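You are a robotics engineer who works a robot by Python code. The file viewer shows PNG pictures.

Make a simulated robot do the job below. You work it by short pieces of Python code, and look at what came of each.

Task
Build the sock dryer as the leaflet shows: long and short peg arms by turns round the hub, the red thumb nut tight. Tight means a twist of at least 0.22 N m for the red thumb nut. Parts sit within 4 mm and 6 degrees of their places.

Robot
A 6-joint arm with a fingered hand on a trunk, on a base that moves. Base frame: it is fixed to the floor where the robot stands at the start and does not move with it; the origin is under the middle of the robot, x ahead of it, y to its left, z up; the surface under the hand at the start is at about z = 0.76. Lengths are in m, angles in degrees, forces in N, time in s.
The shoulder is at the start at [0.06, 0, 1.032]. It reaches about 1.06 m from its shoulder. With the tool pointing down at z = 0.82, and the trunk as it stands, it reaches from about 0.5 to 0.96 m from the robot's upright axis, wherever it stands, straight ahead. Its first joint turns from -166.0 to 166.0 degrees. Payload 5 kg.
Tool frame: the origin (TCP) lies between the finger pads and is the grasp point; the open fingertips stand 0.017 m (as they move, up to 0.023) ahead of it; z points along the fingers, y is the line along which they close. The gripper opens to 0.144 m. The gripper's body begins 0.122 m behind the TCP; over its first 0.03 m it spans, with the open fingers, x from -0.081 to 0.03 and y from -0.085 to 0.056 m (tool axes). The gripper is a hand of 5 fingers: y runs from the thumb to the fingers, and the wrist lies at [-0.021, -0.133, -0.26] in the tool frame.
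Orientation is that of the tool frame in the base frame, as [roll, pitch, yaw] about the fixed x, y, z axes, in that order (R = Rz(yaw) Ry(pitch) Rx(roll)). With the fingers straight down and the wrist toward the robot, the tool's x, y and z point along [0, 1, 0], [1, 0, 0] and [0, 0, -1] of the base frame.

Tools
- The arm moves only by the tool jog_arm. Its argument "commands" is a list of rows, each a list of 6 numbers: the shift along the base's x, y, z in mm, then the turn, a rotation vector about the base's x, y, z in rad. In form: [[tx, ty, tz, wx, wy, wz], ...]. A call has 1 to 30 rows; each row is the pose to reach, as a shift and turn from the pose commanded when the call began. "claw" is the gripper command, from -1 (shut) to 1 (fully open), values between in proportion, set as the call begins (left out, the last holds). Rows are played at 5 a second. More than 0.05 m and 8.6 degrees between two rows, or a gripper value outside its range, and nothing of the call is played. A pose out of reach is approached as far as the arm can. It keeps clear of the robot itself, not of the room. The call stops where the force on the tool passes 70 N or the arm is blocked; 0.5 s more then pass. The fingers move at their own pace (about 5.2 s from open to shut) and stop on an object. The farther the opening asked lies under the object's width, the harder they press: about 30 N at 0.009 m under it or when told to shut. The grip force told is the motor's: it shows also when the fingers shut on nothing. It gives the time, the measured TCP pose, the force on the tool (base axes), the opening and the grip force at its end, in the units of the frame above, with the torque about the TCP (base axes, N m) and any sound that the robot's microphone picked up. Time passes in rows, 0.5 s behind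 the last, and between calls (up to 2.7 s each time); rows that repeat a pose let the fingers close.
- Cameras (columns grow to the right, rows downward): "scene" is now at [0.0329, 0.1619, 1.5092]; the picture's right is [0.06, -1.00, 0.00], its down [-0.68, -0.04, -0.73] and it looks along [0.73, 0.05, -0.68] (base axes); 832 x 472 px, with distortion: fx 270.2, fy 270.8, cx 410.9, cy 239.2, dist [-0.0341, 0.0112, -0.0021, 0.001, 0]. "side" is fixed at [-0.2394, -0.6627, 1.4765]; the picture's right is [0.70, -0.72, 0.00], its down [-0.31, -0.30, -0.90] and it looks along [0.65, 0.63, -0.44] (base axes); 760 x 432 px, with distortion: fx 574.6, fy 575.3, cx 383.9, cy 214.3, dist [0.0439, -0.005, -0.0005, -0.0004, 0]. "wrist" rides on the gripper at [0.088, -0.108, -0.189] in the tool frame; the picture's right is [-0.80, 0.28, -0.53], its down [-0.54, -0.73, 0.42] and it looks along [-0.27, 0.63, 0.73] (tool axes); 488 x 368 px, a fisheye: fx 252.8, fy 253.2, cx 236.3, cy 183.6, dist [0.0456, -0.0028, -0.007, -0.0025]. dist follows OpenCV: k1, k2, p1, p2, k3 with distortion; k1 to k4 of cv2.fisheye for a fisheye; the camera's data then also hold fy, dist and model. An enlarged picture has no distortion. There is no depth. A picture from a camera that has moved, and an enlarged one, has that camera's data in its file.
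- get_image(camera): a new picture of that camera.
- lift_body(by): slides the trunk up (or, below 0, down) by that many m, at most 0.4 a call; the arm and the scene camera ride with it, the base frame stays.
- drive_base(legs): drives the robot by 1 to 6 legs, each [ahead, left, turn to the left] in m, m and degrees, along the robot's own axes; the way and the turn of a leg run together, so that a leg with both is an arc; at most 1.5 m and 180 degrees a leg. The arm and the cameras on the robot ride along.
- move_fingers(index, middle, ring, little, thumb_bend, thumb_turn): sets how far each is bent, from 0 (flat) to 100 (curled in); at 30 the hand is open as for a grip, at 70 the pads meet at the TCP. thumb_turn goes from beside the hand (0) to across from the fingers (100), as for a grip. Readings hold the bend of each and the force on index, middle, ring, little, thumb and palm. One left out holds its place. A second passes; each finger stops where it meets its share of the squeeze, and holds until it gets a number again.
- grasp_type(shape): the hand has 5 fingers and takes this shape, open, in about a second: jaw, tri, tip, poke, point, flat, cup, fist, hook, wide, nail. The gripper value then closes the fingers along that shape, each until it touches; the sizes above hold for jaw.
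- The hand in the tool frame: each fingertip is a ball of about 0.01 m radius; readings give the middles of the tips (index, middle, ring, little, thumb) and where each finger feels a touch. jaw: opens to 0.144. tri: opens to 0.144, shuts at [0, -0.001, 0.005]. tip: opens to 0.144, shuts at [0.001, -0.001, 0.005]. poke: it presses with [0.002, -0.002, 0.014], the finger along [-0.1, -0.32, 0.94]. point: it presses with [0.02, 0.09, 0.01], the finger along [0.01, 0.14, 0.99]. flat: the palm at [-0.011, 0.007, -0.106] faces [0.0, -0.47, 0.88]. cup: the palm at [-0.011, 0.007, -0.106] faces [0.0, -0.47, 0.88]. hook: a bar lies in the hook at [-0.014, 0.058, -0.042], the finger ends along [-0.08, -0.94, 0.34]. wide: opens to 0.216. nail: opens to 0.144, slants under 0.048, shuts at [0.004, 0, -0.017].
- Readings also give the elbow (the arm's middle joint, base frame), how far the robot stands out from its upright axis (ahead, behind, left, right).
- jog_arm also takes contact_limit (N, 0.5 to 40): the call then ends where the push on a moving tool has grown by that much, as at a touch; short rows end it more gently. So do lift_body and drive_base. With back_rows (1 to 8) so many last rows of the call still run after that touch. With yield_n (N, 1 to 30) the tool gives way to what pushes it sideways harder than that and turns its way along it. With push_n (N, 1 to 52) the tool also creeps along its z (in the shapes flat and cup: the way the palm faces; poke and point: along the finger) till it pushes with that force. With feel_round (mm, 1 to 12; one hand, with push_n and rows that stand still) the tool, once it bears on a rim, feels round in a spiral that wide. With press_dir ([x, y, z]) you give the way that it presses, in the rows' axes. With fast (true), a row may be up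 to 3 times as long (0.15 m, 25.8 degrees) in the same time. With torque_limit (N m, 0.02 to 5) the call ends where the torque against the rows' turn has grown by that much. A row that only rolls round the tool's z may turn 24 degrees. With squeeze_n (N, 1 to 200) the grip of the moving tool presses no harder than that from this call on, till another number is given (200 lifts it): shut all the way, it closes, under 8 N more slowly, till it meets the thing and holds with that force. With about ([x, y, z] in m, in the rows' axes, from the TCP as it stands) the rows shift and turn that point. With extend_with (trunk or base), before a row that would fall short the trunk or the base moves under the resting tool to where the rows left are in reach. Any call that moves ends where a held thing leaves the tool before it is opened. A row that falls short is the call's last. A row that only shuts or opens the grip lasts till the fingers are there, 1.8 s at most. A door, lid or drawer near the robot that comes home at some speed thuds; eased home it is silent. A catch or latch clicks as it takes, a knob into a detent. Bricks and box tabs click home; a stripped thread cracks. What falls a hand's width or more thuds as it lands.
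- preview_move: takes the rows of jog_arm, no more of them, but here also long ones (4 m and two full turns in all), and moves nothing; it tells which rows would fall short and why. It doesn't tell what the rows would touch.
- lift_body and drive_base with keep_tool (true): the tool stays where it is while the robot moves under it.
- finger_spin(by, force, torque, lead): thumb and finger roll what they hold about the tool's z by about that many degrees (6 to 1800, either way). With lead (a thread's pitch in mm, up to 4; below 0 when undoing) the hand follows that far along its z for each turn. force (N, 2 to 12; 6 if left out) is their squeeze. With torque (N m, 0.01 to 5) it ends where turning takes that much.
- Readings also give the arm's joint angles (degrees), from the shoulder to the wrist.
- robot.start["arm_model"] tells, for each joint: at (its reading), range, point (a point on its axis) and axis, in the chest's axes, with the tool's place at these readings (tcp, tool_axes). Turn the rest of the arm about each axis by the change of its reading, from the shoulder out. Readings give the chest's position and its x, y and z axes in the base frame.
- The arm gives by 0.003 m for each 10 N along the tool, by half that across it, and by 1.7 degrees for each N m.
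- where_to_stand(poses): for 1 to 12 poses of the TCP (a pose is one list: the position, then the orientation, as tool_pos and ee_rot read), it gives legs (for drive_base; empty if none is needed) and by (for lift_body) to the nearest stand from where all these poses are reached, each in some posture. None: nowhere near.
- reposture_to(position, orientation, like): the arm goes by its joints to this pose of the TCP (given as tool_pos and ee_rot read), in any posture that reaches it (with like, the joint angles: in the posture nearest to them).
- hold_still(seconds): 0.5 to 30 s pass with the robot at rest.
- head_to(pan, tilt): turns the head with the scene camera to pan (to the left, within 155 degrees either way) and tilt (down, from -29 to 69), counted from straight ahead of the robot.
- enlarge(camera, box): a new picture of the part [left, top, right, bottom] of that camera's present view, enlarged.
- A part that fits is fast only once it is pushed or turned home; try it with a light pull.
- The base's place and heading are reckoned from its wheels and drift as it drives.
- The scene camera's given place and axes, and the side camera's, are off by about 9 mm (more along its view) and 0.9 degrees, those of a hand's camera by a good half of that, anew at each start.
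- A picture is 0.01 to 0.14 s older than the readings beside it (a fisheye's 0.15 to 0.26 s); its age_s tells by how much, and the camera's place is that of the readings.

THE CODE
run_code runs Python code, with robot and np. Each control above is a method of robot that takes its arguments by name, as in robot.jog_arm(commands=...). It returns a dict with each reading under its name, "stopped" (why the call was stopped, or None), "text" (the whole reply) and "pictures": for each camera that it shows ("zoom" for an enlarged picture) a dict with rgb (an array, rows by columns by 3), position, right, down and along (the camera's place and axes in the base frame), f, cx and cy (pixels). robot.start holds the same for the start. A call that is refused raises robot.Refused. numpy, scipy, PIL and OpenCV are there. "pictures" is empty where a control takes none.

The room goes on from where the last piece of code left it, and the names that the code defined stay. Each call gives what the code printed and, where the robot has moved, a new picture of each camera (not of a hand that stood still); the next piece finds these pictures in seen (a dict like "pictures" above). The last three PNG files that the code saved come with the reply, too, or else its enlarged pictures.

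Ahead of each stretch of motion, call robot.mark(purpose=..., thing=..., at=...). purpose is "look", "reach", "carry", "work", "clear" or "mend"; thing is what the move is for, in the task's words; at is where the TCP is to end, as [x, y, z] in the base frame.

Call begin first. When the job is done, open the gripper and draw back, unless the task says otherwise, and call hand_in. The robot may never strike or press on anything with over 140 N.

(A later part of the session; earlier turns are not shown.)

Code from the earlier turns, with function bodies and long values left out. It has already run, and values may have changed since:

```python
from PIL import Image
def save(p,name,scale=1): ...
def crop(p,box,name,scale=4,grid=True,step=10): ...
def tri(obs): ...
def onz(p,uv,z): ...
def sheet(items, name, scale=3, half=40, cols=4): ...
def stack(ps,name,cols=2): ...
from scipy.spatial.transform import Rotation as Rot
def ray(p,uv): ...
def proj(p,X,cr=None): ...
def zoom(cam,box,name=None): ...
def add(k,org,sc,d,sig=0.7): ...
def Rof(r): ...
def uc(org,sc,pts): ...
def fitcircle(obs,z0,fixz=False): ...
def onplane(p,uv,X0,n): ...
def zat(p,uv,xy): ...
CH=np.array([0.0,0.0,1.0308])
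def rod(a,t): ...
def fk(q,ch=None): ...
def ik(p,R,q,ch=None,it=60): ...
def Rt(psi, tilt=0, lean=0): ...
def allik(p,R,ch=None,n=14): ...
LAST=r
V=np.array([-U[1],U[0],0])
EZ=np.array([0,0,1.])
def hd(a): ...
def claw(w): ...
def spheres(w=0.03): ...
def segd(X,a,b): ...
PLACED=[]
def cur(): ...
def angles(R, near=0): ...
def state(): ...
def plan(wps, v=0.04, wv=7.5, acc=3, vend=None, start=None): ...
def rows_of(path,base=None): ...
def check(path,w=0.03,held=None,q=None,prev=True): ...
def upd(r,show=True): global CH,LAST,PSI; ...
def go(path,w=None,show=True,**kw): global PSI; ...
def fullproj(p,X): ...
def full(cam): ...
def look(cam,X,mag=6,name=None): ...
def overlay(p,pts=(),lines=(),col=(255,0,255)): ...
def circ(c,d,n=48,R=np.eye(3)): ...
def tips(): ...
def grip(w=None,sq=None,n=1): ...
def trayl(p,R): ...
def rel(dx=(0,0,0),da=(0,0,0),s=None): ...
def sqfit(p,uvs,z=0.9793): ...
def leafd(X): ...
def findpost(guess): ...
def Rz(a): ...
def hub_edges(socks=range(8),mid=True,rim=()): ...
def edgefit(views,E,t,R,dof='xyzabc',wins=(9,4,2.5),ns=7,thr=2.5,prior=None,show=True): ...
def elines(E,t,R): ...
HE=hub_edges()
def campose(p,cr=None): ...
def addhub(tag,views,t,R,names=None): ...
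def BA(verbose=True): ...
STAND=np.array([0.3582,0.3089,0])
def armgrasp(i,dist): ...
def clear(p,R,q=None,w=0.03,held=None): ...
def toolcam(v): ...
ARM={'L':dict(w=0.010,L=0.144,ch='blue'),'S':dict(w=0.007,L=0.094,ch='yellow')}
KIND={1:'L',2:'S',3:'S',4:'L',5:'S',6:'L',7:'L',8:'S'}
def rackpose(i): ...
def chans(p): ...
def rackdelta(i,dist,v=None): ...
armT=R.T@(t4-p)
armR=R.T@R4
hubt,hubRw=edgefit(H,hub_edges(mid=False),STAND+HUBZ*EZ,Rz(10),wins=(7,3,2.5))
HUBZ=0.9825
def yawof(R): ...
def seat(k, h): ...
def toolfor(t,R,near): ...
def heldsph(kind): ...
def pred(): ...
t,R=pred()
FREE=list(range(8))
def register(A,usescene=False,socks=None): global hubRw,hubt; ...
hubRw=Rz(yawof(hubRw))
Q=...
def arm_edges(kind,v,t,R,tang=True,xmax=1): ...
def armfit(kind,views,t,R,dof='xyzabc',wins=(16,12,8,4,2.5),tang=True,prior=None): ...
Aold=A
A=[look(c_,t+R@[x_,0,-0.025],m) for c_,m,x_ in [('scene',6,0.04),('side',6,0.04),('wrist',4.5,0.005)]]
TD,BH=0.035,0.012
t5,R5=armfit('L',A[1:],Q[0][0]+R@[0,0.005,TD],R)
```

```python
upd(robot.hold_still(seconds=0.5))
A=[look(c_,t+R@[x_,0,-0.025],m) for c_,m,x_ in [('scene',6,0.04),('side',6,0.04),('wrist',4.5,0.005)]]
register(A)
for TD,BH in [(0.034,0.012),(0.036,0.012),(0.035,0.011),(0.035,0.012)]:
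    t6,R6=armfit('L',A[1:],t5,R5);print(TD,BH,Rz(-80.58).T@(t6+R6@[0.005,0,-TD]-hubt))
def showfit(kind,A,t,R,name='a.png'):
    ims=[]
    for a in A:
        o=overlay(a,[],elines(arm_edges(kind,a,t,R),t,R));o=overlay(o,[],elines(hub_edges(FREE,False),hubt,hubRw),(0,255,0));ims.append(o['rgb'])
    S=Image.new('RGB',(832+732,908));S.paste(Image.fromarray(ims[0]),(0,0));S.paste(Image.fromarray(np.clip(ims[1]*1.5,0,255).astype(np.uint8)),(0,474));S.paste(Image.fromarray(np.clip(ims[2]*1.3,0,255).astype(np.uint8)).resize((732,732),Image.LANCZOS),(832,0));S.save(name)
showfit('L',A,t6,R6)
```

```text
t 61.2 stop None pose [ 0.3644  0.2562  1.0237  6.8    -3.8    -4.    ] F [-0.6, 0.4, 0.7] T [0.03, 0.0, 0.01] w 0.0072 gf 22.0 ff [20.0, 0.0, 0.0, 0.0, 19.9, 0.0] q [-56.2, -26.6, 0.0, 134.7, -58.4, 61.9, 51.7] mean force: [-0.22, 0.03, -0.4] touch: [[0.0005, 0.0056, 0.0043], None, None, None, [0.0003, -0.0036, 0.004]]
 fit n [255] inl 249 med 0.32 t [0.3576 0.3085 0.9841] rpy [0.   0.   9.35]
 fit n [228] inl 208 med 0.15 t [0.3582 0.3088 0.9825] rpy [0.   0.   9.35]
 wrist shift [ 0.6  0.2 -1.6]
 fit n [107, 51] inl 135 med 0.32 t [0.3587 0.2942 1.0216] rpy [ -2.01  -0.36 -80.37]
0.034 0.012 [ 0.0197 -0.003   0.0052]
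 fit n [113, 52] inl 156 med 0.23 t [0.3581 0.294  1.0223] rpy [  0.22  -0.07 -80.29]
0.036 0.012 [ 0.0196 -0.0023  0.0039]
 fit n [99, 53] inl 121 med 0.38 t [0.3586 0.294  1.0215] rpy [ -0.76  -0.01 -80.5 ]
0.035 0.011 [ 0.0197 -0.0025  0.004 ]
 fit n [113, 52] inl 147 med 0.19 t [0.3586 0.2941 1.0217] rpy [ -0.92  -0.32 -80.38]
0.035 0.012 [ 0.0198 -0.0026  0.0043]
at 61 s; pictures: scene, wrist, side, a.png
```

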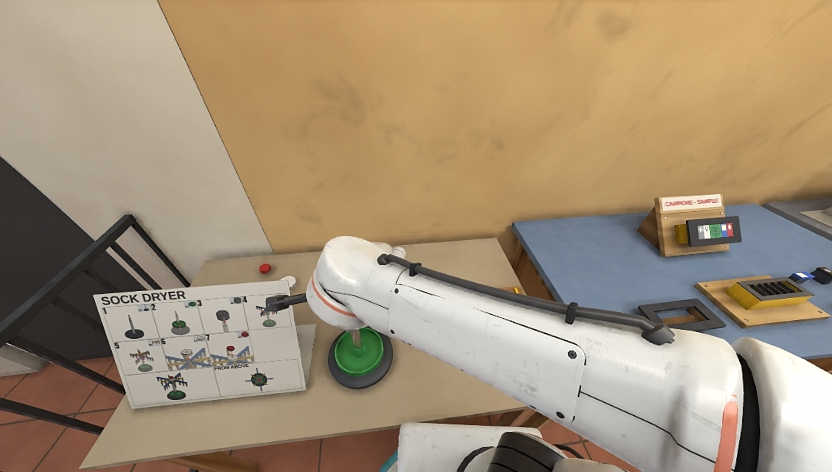

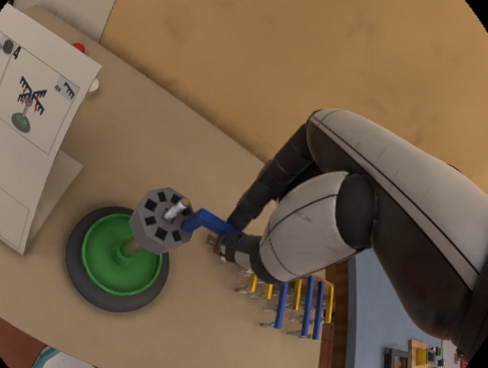

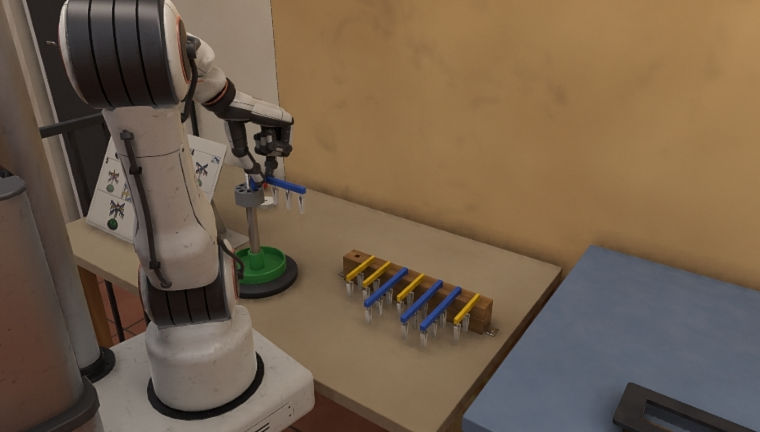

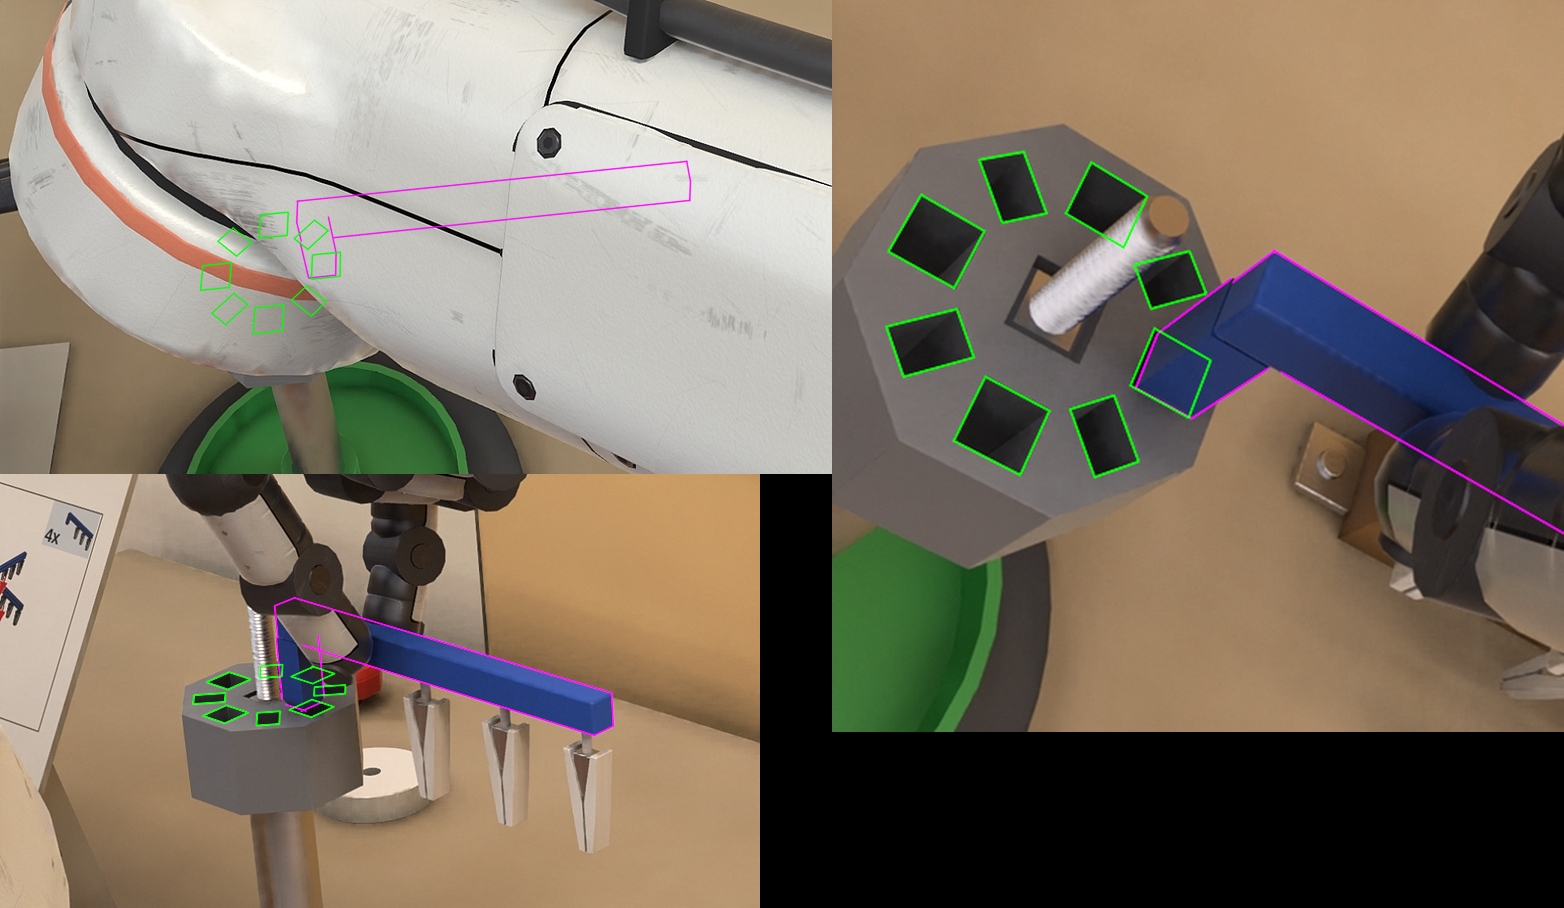

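```python
TD,BH=0.0355,0.012
def relsock(t,R,k):
    phi=yawof(hubRw)+45*k;e=Rz(phi).T@(t+R@[0.005,0,-TD]-hubt)-[0.02055,0,0]
    print(' tang end vs socket mm',(e*1000).round(2),'rpy',Rot.from_matrix(Rz(phi).T@R).as_euler('xyz',degrees=True).round(2));return e
def insert(t,R,k,lim=4):
    global armT,armR
    p,Rc=cur();armT=Rc.T@(t-p);armR=Rc.T@R;h=relsock(t,R,k)[2]
    s=state();G1=toolfor(*seat(k,min(h,0.0045)),s[3]);G2=toolfor(*seat(k,-0.0235),s[3])
    n=int(np.ceil((G1[2]-G2[2]-0.003)/0.004))
    path=[s+(G1-s)*0.6,G1,G1-np.r_[0,0,0.001,0,0,0]]+list(np.linspace(G1-np.r_[0,0,0.003,0,0,0],G2+np.r_[0,0,0.002,0,0,0],n+1))+[G2]
    return go(np.array(path),contact_limit=lim)
def views(t,R): return [look(c_,t+R@[x_,0,-0.025],m) for c_,m,x_ in [('scene',6,0.04),('side',6,0.04),('wrist',4.5,0.005)]]
t6,R6=armfit('L',A[1:],t6,R6,wins=(4,2.5))
r=insert(t6,R6,-2)
t,R=pred();A=views(t,R);FREE.remove(6)
register(A);t6,R6=armfit('L',A[1:],t,R,tang=False);relsock(t6,R6,-2)
showfit('L',A,t6,R6)
```

```text
fit n [113, 52] inl 154 med 0.16 t [0.3584 0.294  1.022 ] rpy [ -0.36  -0.2  -80.34]
 tang end vs socket mm [-0.85 -2.42  4.07] rpy [-0.36 -0.2   0.31]
t 63.9 stop None pose [ 0.3672  0.2559  0.9975  6.3    -3.8    -4.1   ] F [0.6, -1.6, -0.3] T [-0.01, -0.01, 0.0] w 0.0072 gf 21.7 ff [19.8, 0.0, 0.0, 0.0, 20.0, 0.0] q [-56.0, -24.7, 0.0, 137.3, -59.7, 58.2, 56.9] touch: [[0.001, 0.0066, 0.0047], None, None, None, [0.0002, -0.0045, 0.0044]] joints allow a turn about the tool's z of: [180.0, -20.0]
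 fit n [243] inl 232 med 0.32 t [0.3574 0.3107 0.9811] rpy [0.   0.   9.82]
 fit n [167] inl 156 med 0.14 t [0.3585 0.3091 0.9825] rpy [0.   0.   9.82]
 wrist shift [ 1.1 -1.5  1.4]
 fit n [88, 23] inl 105 med 0.2 t [0.3623 0.2949 0.9946] rpy [ -0.81  -0.06 -80.82]
 tang end vs socket mm [ -0.88   0.84 -23.33] rpy [-0.81 -0.06 -0.64]
at 64 s; pictures: scene, wrist, side, a.png
```

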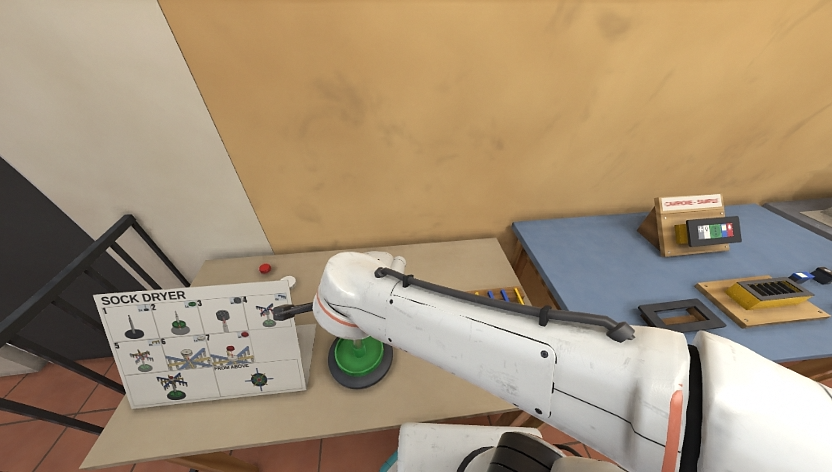

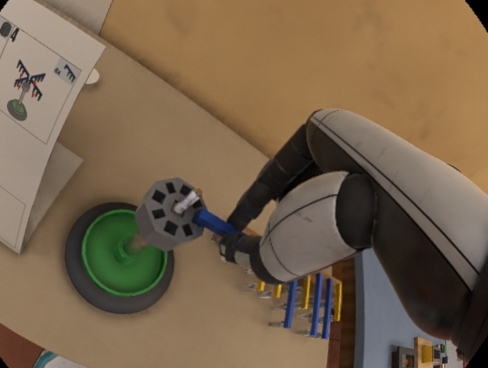

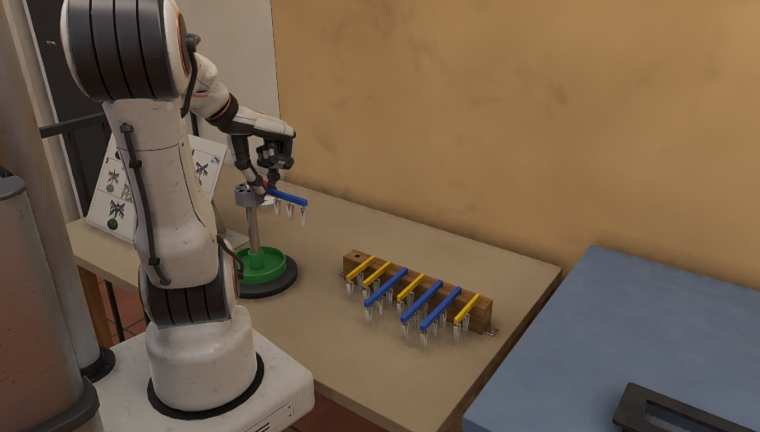

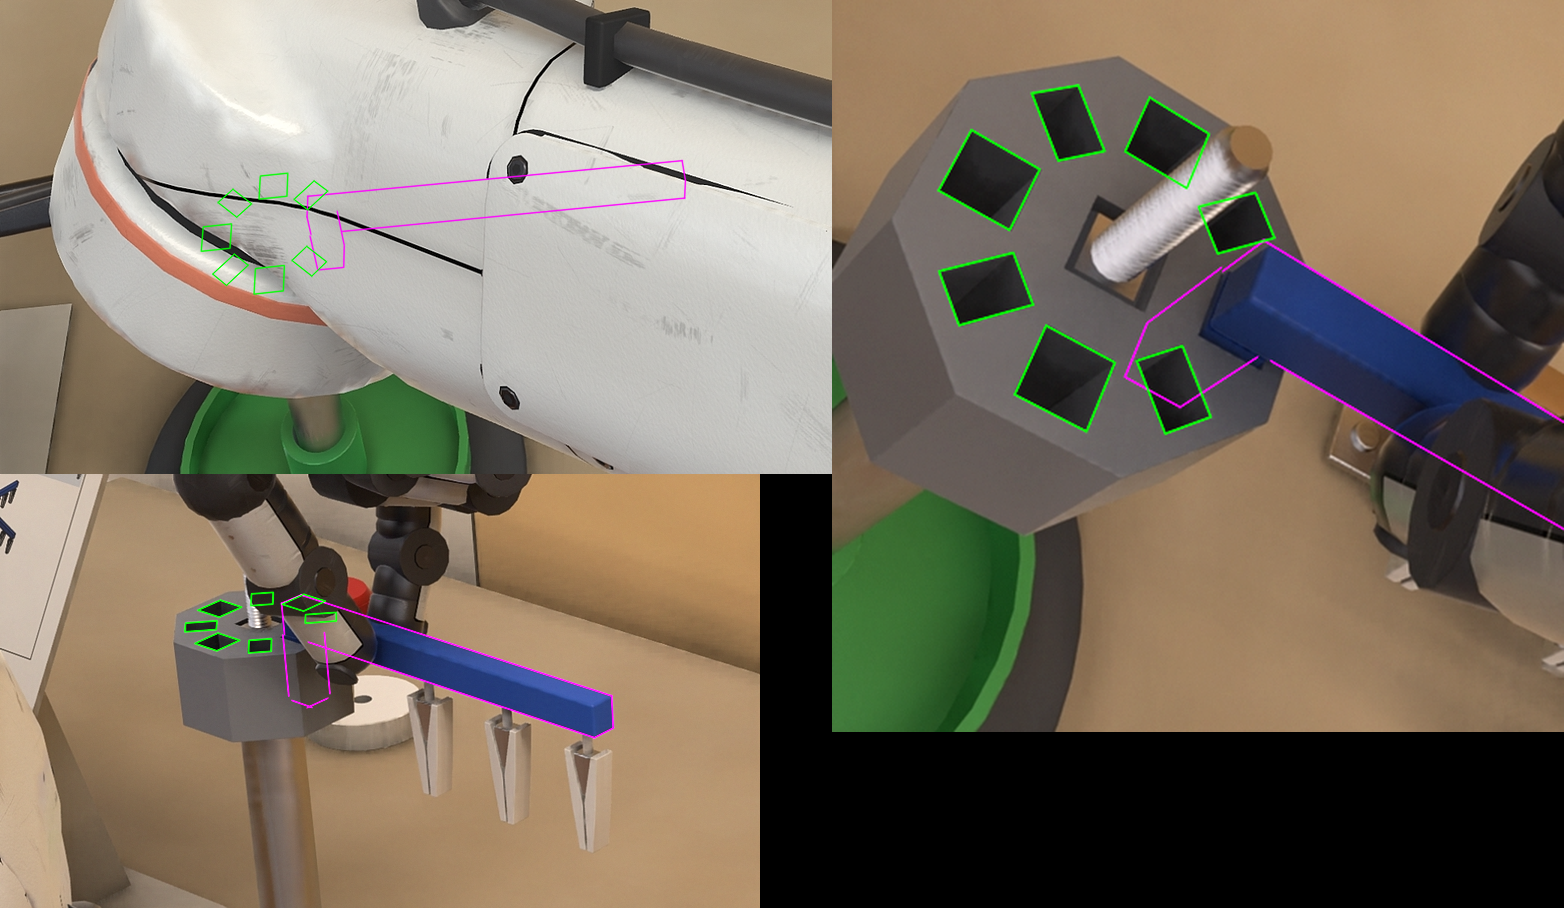

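```python
EST=state()
def reading(near): return np.r_[LAST['tool_pos'],angles(Rof(LAST),near)]
def state(): return EST.copy()
def cur(): return EST[:3].copy(),Rt(*EST[3:])
def upd(r,show=True,aim=None):
    global LAST,EST,CH
    LAST=r;CH=np.array([0,0,r['chest position'][2]]);aim=EST if aim is None else aim;m=reading(aim[3])
    if r['stopped'] or np.linalg.norm(m[:3]-aim[:3])>0.006: EST=m
    else: EST=aim+0.3*(m-aim)
    if show: print('t',r['t'],'stop',r['stopped'],'read',m.round(4),'F',r.get('mean force',r['force']),'T',r['ft_torque'],'w',r['grip_width'],'ff',r['finger forces'],'q',r['joint angles'],*[f'{k}: {r[k]}' for k in r if k not in robot.start and k not in('pictures','mean force','touch',r['stopped']) and not k.startswith('joints allow')])
    return r
def go(path,w=None,show=True,settle=0,**kw):
    if w is not None: kw['claw']=claw(w)
    path=np.vstack([path]+[path[-1:]]*settle);b=state();n=int(np.ceil(len(path)/30))
    for seg in np.array_split(path,n):
        r=robot.jog_arm(commands=rows_of(seg,b),**kw);upd(r,show,seg[-1].copy());b=seg[-1]
        if r['stopped']: break
    return r
PICKA=np.array([-83.0,0,-3.5]);PINCH=np.array([0.0005,0.0,0.0045])
def armgrasp(i,dist):
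    t,R=rackpose(i);return np.r_[t+R@[0.005+dist,0,-0.0057]-Rt(*PICKA)@PINCH,PICKA]
def up(G,h): return G+np.r_[0,0,h,0,0,0]
def release(thing,w=0.022,n=3):
    robot.mark(purpose='clear',thing=thing,at=rel(0.05*EZ)[:3].round(4).tolist())
    r=go(np.array([state()]*n),w=w)
    assert max(r['finger forces'])<1.5
    return r
PLACED.append((-80.5,0.16))
G=armgrasp(4,0.037)
path=plan([rel(0.04*EZ),np.r_[0.45,0.12,1.03,-40,0,-3.5],up(G,0.09),up(G,0.025)])
check(path[2:],0.022,prev=False)
release('long peg arm')
robot.mark(purpose='reach',thing='long peg arm',at=G[:3].round(4).tolist())
r=go(path,settle=1)
def rackdelta(i,dist):
    t,R=rackpose(i);v=look('wrist',t+R@[0.018,0,0],4)
    t2,_=edgefit([v],[e for e in arm_edges(KIND[i],v,t,R,False,0.04) if abs(e[1][0]-e[0][0])>0.01],t,R,'y',wins=(20,9,4,2.5),thr=4)
    p,Rtool=toolcam(v);d=t2+R@np.array([0.005+dist,0,-0.0057])-(p+Rtool@PINCH)
    d0=(armgrasp(i,dist)-state())[:3]
    print(' seen-known',((t2-t)*1000).round(1),'toolcam-est',((p-cur()[0])*1000).round(1),'delta cam',(d*1000).round(1),'delta est',(d0*1000).round(1))
    tp=p+np.array(LAST['fingertips'])@Rtool.T
    save(overlay(v,[tp[0],tp[4]],elines(arm_edges(KIND[i],v,t2,R,False),t2,R)),'a.png',1.3)
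    return d0+0.7*((d-d0)@V)*V+0.3*(d-d0)[2]*EZ
d=rackdelta(4,0.037)
save(look('scene',STAND+0.97*EZ,3.5),'b.png')
```

```text
rows 15 clear {'post': (54, 0), 'leaf': (204, 0), 'table': (79, 14), 'wall': (227, 14), 'arms': (28, 1), 'hub': (55, 0)} qend [-22.  11.   0. 124. -66.  77. 109.] max joint step 8.1
t 65.8 stop None read [ 0.3672  0.256   0.9976  6.3    -3.8    -4.1   ] F [-0.03, 0.1, -0.24] T [-0.02, 0.01, 0.03] w 0.0221 ff [0.0, 0.1, 0.1, 0.0, 0.1, 0.0] q [-56.0, -24.7, 0.0, 137.3, -59.7, 58.2, 56.9]
t 69.7 stop None read [  0.4906   0.0088   0.8556 -83.1      0.4     -3.8   ] F [-0.3, 0.2, -0.5] T [-0.01, -0.03, -0.02] w 0.0288 ff [0.0, 0.0, 0.1, 0.0, 0.1, 0.0] q [-21.5, 10.4, 0.0, 125.1, -65.9, 76.2, 110.4]
 fit n [23] inl 23 med 0.26 t [0.5319 0.0187 0.8351] rpy [   0.      1.89 -170.44]
 seen-known [0.  2.6 0. ] toolcam-est [-1.2  0.8 -2.7] delta cam [  1.    2.  -21.8] delta est [ -0.1   0.2 -24.4]
at 71 s; pictures: scene, wrist, side, a.png, b.png
```

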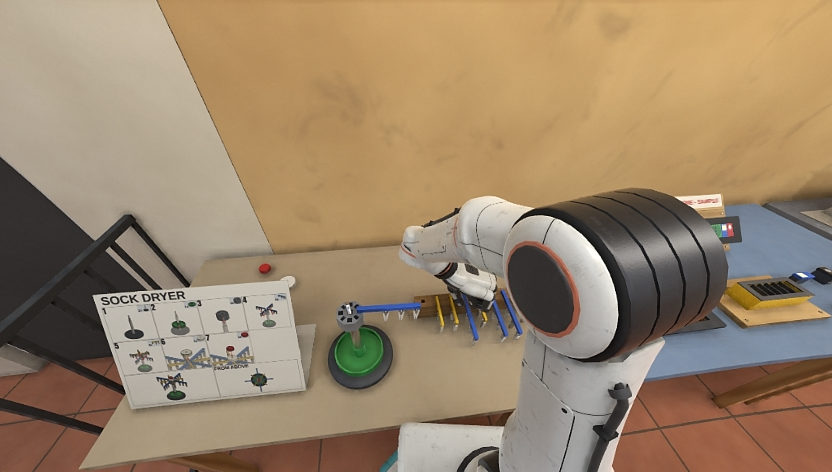

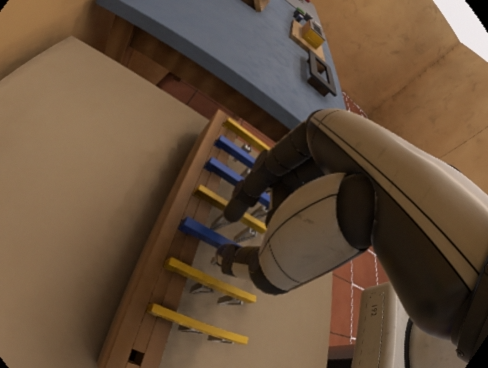

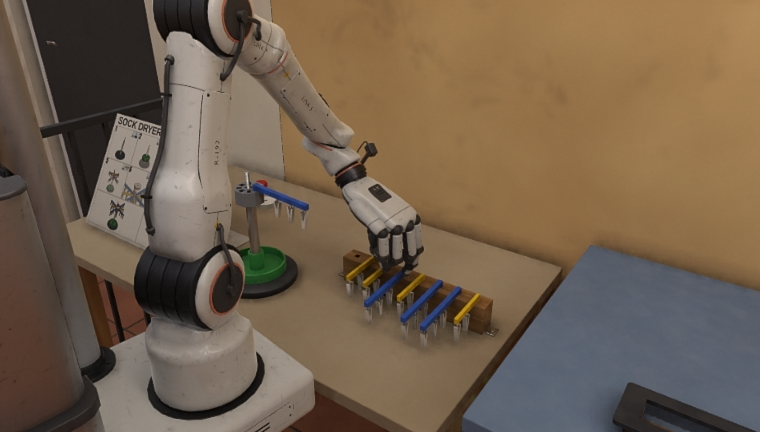

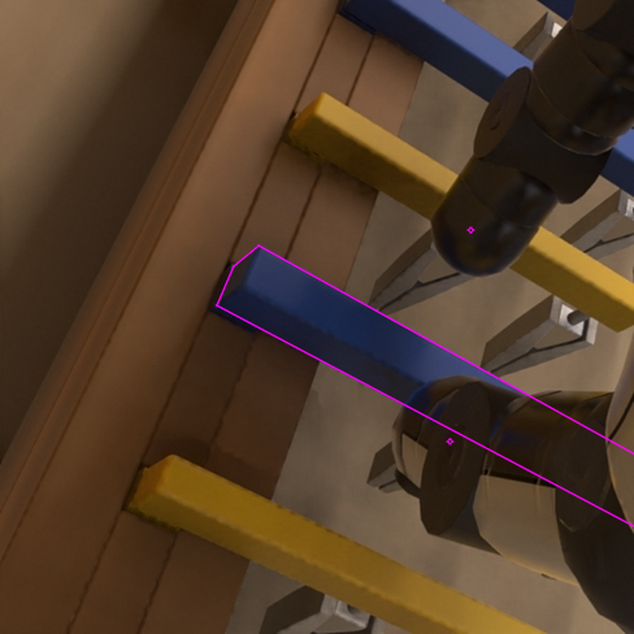

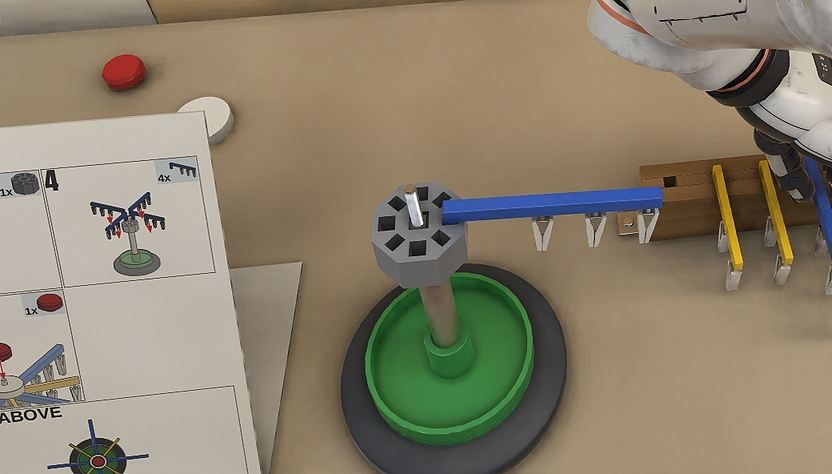

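```python
def pick(i,d,thing,dest,w=0.020):
    global armT,armR
    t,R=rackpose(i);s=state();G=np.r_[s[:3]+d,PICKA]
    r=go(np.array([s+(G-s)*np.r_[min(1,2*f),min(1,2*f),f,[min(1,2*f)]*3] for f in(0.1,0.3,0.5,0.7,0.88,1)]),w=w,contact_limit=4)
    assert not r['stopped']
    r=go(np.array([state()]*4),w=0,squeeze_n=22);print(r.get('touch'))
    assert min(r['finger forces'][0],r['finger forces'][4])>6
    robot.mark(purpose='carry',thing=thing,at=np.round(dest,4).tolist())
    p,Rc=cur();armT=Rc.T@(t-p);armR=Rc.T@R
    r=go(plan([rel(R[:,2]*0.03)],v=0.005,acc=1),contact_limit=7)
    t,R=pred();A=[look(c_,t+R@[x_,0,-0.02],m) for c_,m,x_ in [('scene',6,0.06),('side',6,0.06),('wrist',4.5,0.015)]]
    t,R=armfit(KIND[i],A[:2],t,R,tang=False)
    p,Rc=cur();print('in hand before',armT,'now',Rc.T@(t-p));armT=Rc.T@(t-p);armR=Rc.T@R
    showfit(KIND[i],A,t,R)
    return t,R
t4,R4=pick(4,d,'long peg arm',STAND+0.057*hd(99.5)+0.995*EZ)
print(toolfor(*seat(2,0.006),-170))
```

```text
t 75.0 stop None read [  0.4905   0.0098   0.8337 -83.1      0.5     -3.7   ] F [0.1, 2.3, 1.1] T [-0.02, 0.03, -0.06] w 0.0301 ff [9.3, 0.1, 0.0, 0.1, 10.8, 0.0] q [-21.8, 13.0, 0.0, 125.7, -65.9, 73.5, 114.2]
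t 76.3 stop None read [  0.4921   0.0107   0.8344 -82.9      0.2     -3.7   ] F [3.5, 2.24, 1.18] T [0.02, -0.04, 0.04] w 0.0207 ff [14.3, 0.0, 0.0, 0.0, 16.8, 0.0] q [-21.8, 13.3, 0.0, 125.2, -65.9, 73.6, 113.5]
[[0.0028, 0.009, 0.0036], None, None, None, [0.0001, 0.0002, 0.0022]]
t 78.1 stop None read [  0.4877   0.0093   0.8617 -83.       0.1     -3.7   ] F [0.0, 0.3, -0.6] T [0.01, 0.01, -0.02] w 0.0169 ff [16.2, 0.0, 0.1, 0.0, 16.2, 0.0] q [-21.8, 9.6, 0.0, 124.9, -65.7, 77.3, 109.1]
 fit n [17, 13] inl 21 med 0.57 t [0.5107 0.0113 0.863 ] rpy [  14.93   -4.38 -166.08]
in hand before [ 0.0416 -0.0006 -0.0013] now [0.0215 0.0013 0.0002]
[   0.3563    0.346     1.0235 -178.0295    2.5594   11.7293]
at 78 s; pictures: scene, wrist, side, a.png
```

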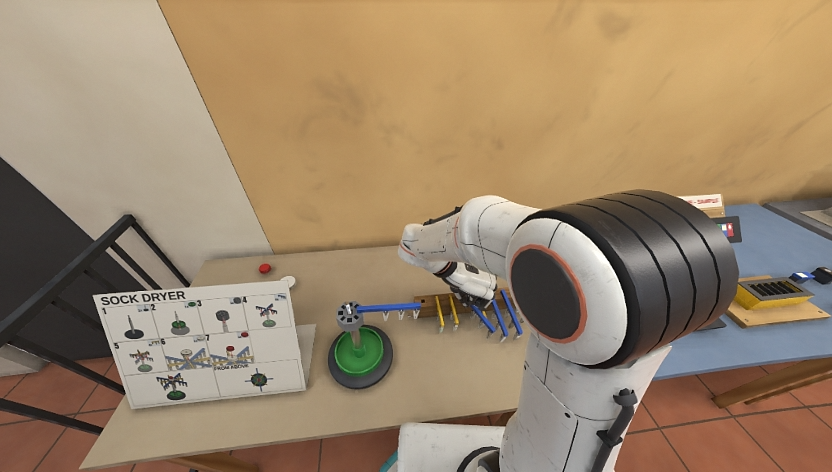

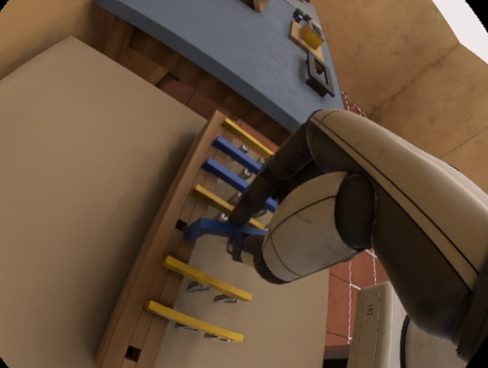

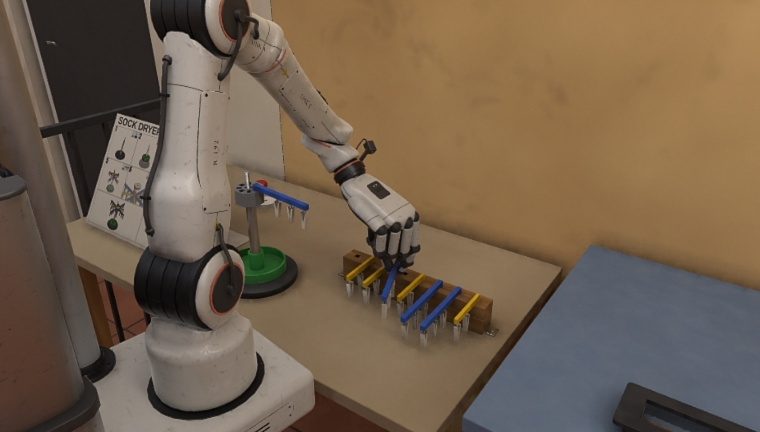

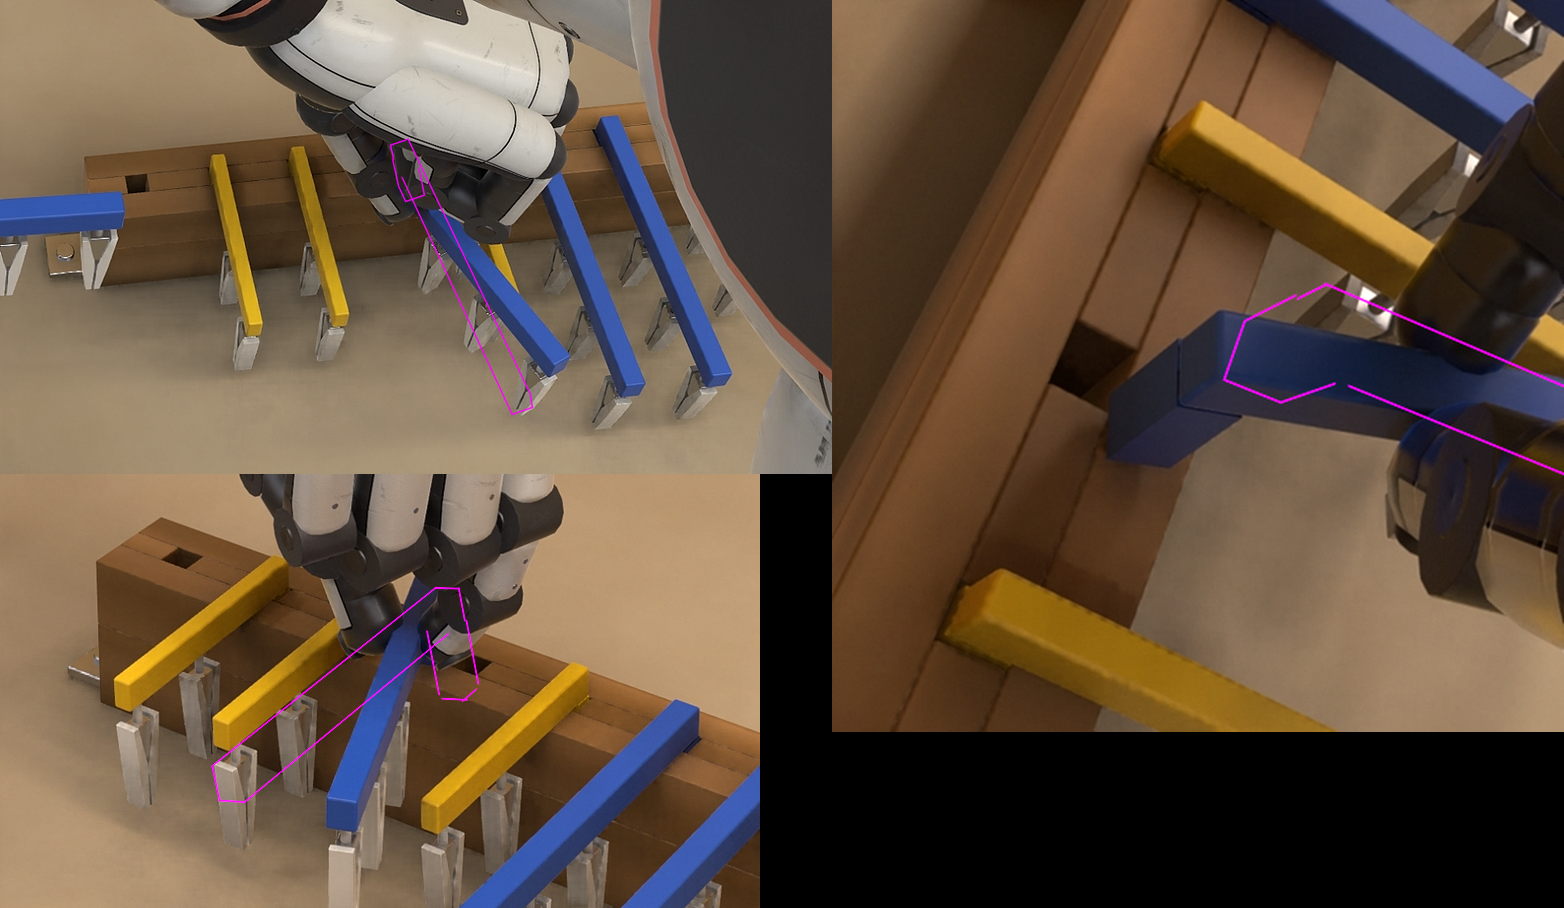

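```python
print(LAST['text'])
t,R=rackpose(4)
A=[look(c_,t+0.03*EZ+R@[x_,0,-0.02],m) for c_,m,x_ in [('scene',6,0.06),('side',6,0.06),('wrist',3.5,0.035)]]
save(A[2],'c.png',2);save(np.clip(A[1]['rgb']*1.8,0,255).astype(np.uint8),'b.png',1.8);save(A[0],'a.png',1.5)
```

```text
t: 78.1
tool_pos: [0.4877, 0.0093, 0.8617]
ee_rot: [176.3, -0.1, 7.0]
force: [0.0, 0.3, -0.6]
ft_torque: [0.01, 0.01, -0.02]
grip_width: 0.0169
grip_force: 22.4
shape: tip
bend: [69.0, 100.0, 100.0, 100.0, 69.0, 100.0]
finger forces: [16.2, 0.0, 0.1, 0.0, 16.2, 0.0]
fingertips: [[0.0023, 0.0146, 0.0035], [-0.0122, -0.0038, -0.0833], [-0.0362, -0.005, -0.0928], [-0.0527, -0.0077, -0.1], [-0.0077, -0.0086, 0.0006]]
touch: [[-0.0009, 0.0095, 0.0025], -, -, -, [-0.0043, -0.0004, 0.0024]]
joint angles: [-21.8, 9.6, 0.0, 124.9, -65.7, 77.3, 109.1]
elbow: [0.1488, 0.0373, 1.3741]
joints allow a turn about the tool's z of: [130.0, -70.0]
trunk travel left (down, up): [-0.441, 0.149]
robot x, y, heading: [0.0014, -0.0024, -0.0]
stands out: [0.575, 0.319, 0.319, 0.319]
chest position: [0.0009, -0.0003, 1.0315]
chest axes: [[1.0, -0.0001, -0.0006], [0.0, 1.0, -0.0007], [0.0006, 0.0007, 1.0]]
head pan, tilt: [3.6, 42.8]
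at 78 s; pictures: c.png, b.png, a.png
```

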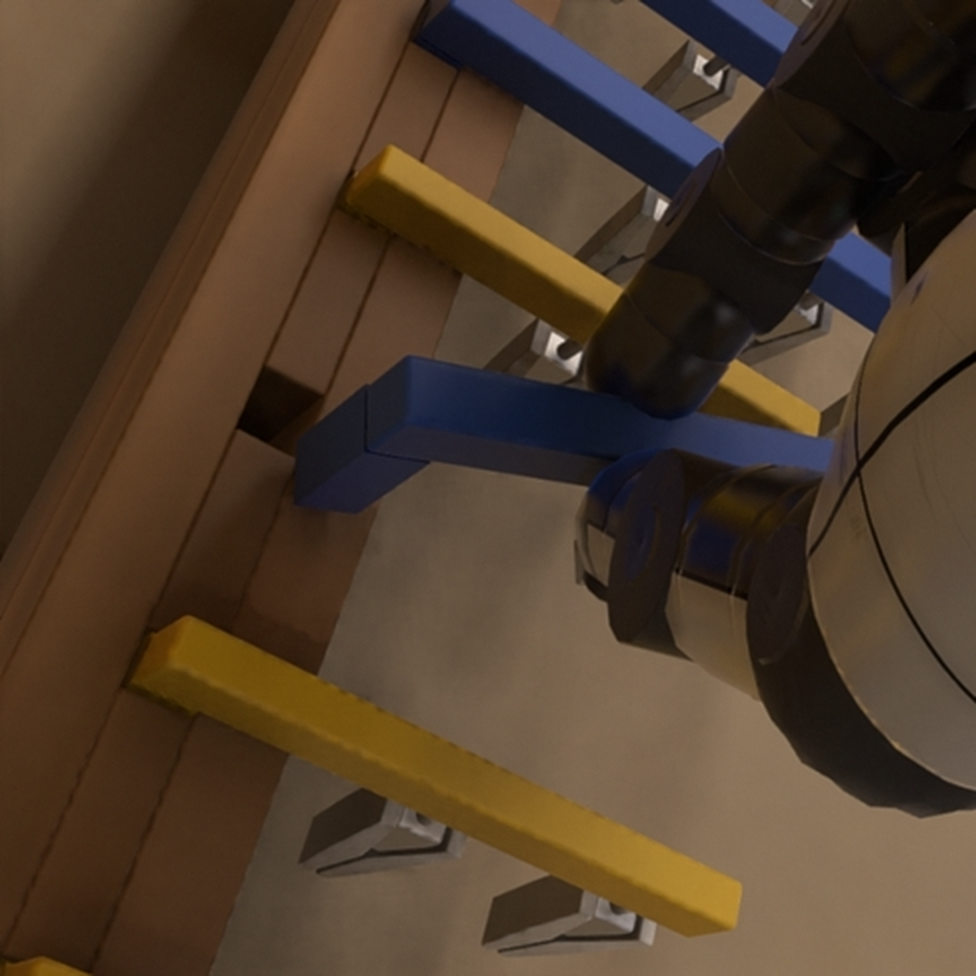

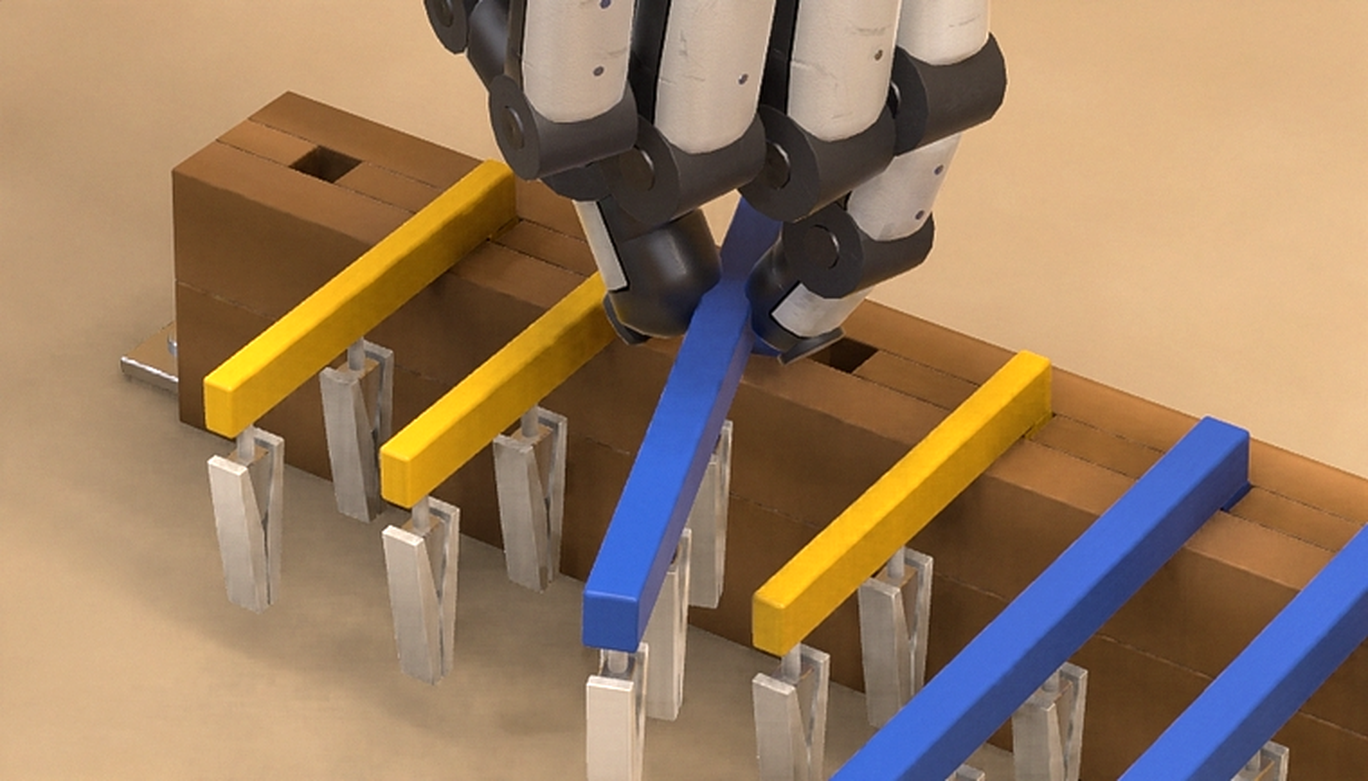

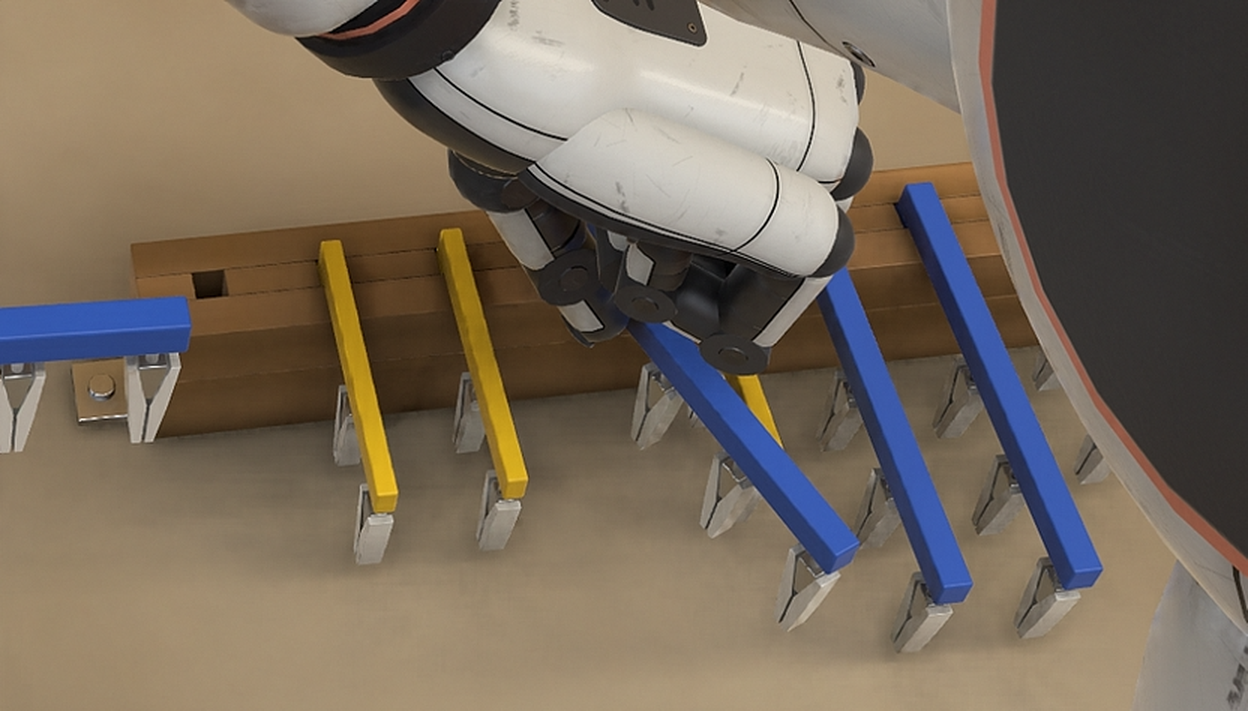

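```python
tip_,e=tri([(A[0],uc((0,0),1.5,(847,548))),(A[1],uc((0,0),1.8,(612,597)))]);print(tip_,e)
o,dd=ray(A[2],uc((0,0),2,(410,392)))
root=onz(A[2],uc((0,0),2,(410,392)),0.866);dv=tip_-root;print(np.linalg.norm(dv));dv/=np.linalg.norm(dv);y=np.cross(EZ,dv);y/=np.linalg.norm(y)
R4=np.stack([dv,y,np.cross(dv,y)],1);t4,R4=armfit('L',A[:2],tip_-0.144*dv,R4,tang=False,wins=(8,4,2.5))
p,Rc=cur();armT=Rc.T@(t4-p);armR=Rc.T@R4;print(armT)
showfit('L',A,t4,R4)
def hubnow():
    global hubt,hubRw
    H=[look(c_,STAND+HUBZ*EZ,6) for c_ in ['scene','side']]
    hubt,hubRw=edgefit(H,hub_edges(FREE,mid=False,rim=range(8)),hubt,hubRw,'xyc',wins=(6,3,2.5));return H
H=hubnow()
G=toolfor(*seat(0,0.007),80);print(G)
path=plan([rel([0,0,0.05]),np.r_[0.52,0.10,1.0,-40,G[4:]/2],np.r_[0.50,0.26,1.06,G[3]-45,G[4:]],np.r_[G[:3]+0.015*hd(9.5)+0.016*EZ,G[3:]],G],v=0.035)
check(path,0.01,heldsph('L'));
```

```text
[ 0.3975 -0.0486  0.8607] [0.07, 0.07]
0.14388047626372566
 fit n [76, 90] inl 138 med 0.36 t [0.5198 0.0257 0.863 ] rpy [   1.38    0.43 -149.03]
[ 0.0323 -0.0119 -0.0005]
 fit n [247, 187] inl 343 med 0.46 t [0.3586 0.3089 0.9825] rpy [0.   0.   9.47]
[ 0.4082  0.3149  1.0254 75.5175 -0.803  -2.5481]
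rows 26 clear {'post': (4, 25), 'leaf': (85, 25), 'table': (56, 0), 'wall': (207, 18), 'arms': (11, 25), 'hub': (8, 25)} qend [-27. -11.   0. 121.  25.  55. -85.] max joint step 14.0
every row is in reach
fingertips at the last pose, as now bent (base frame): [[0.41, 0.331, 1.022], [0.416, 0.306, 1.108], [0.439, 0.296, 1.118], [0.454, 0.29, 1.125], [0.412, 0.305, 1.023]]
at 78 s; pictures: scene, wrist, side, a.png
```

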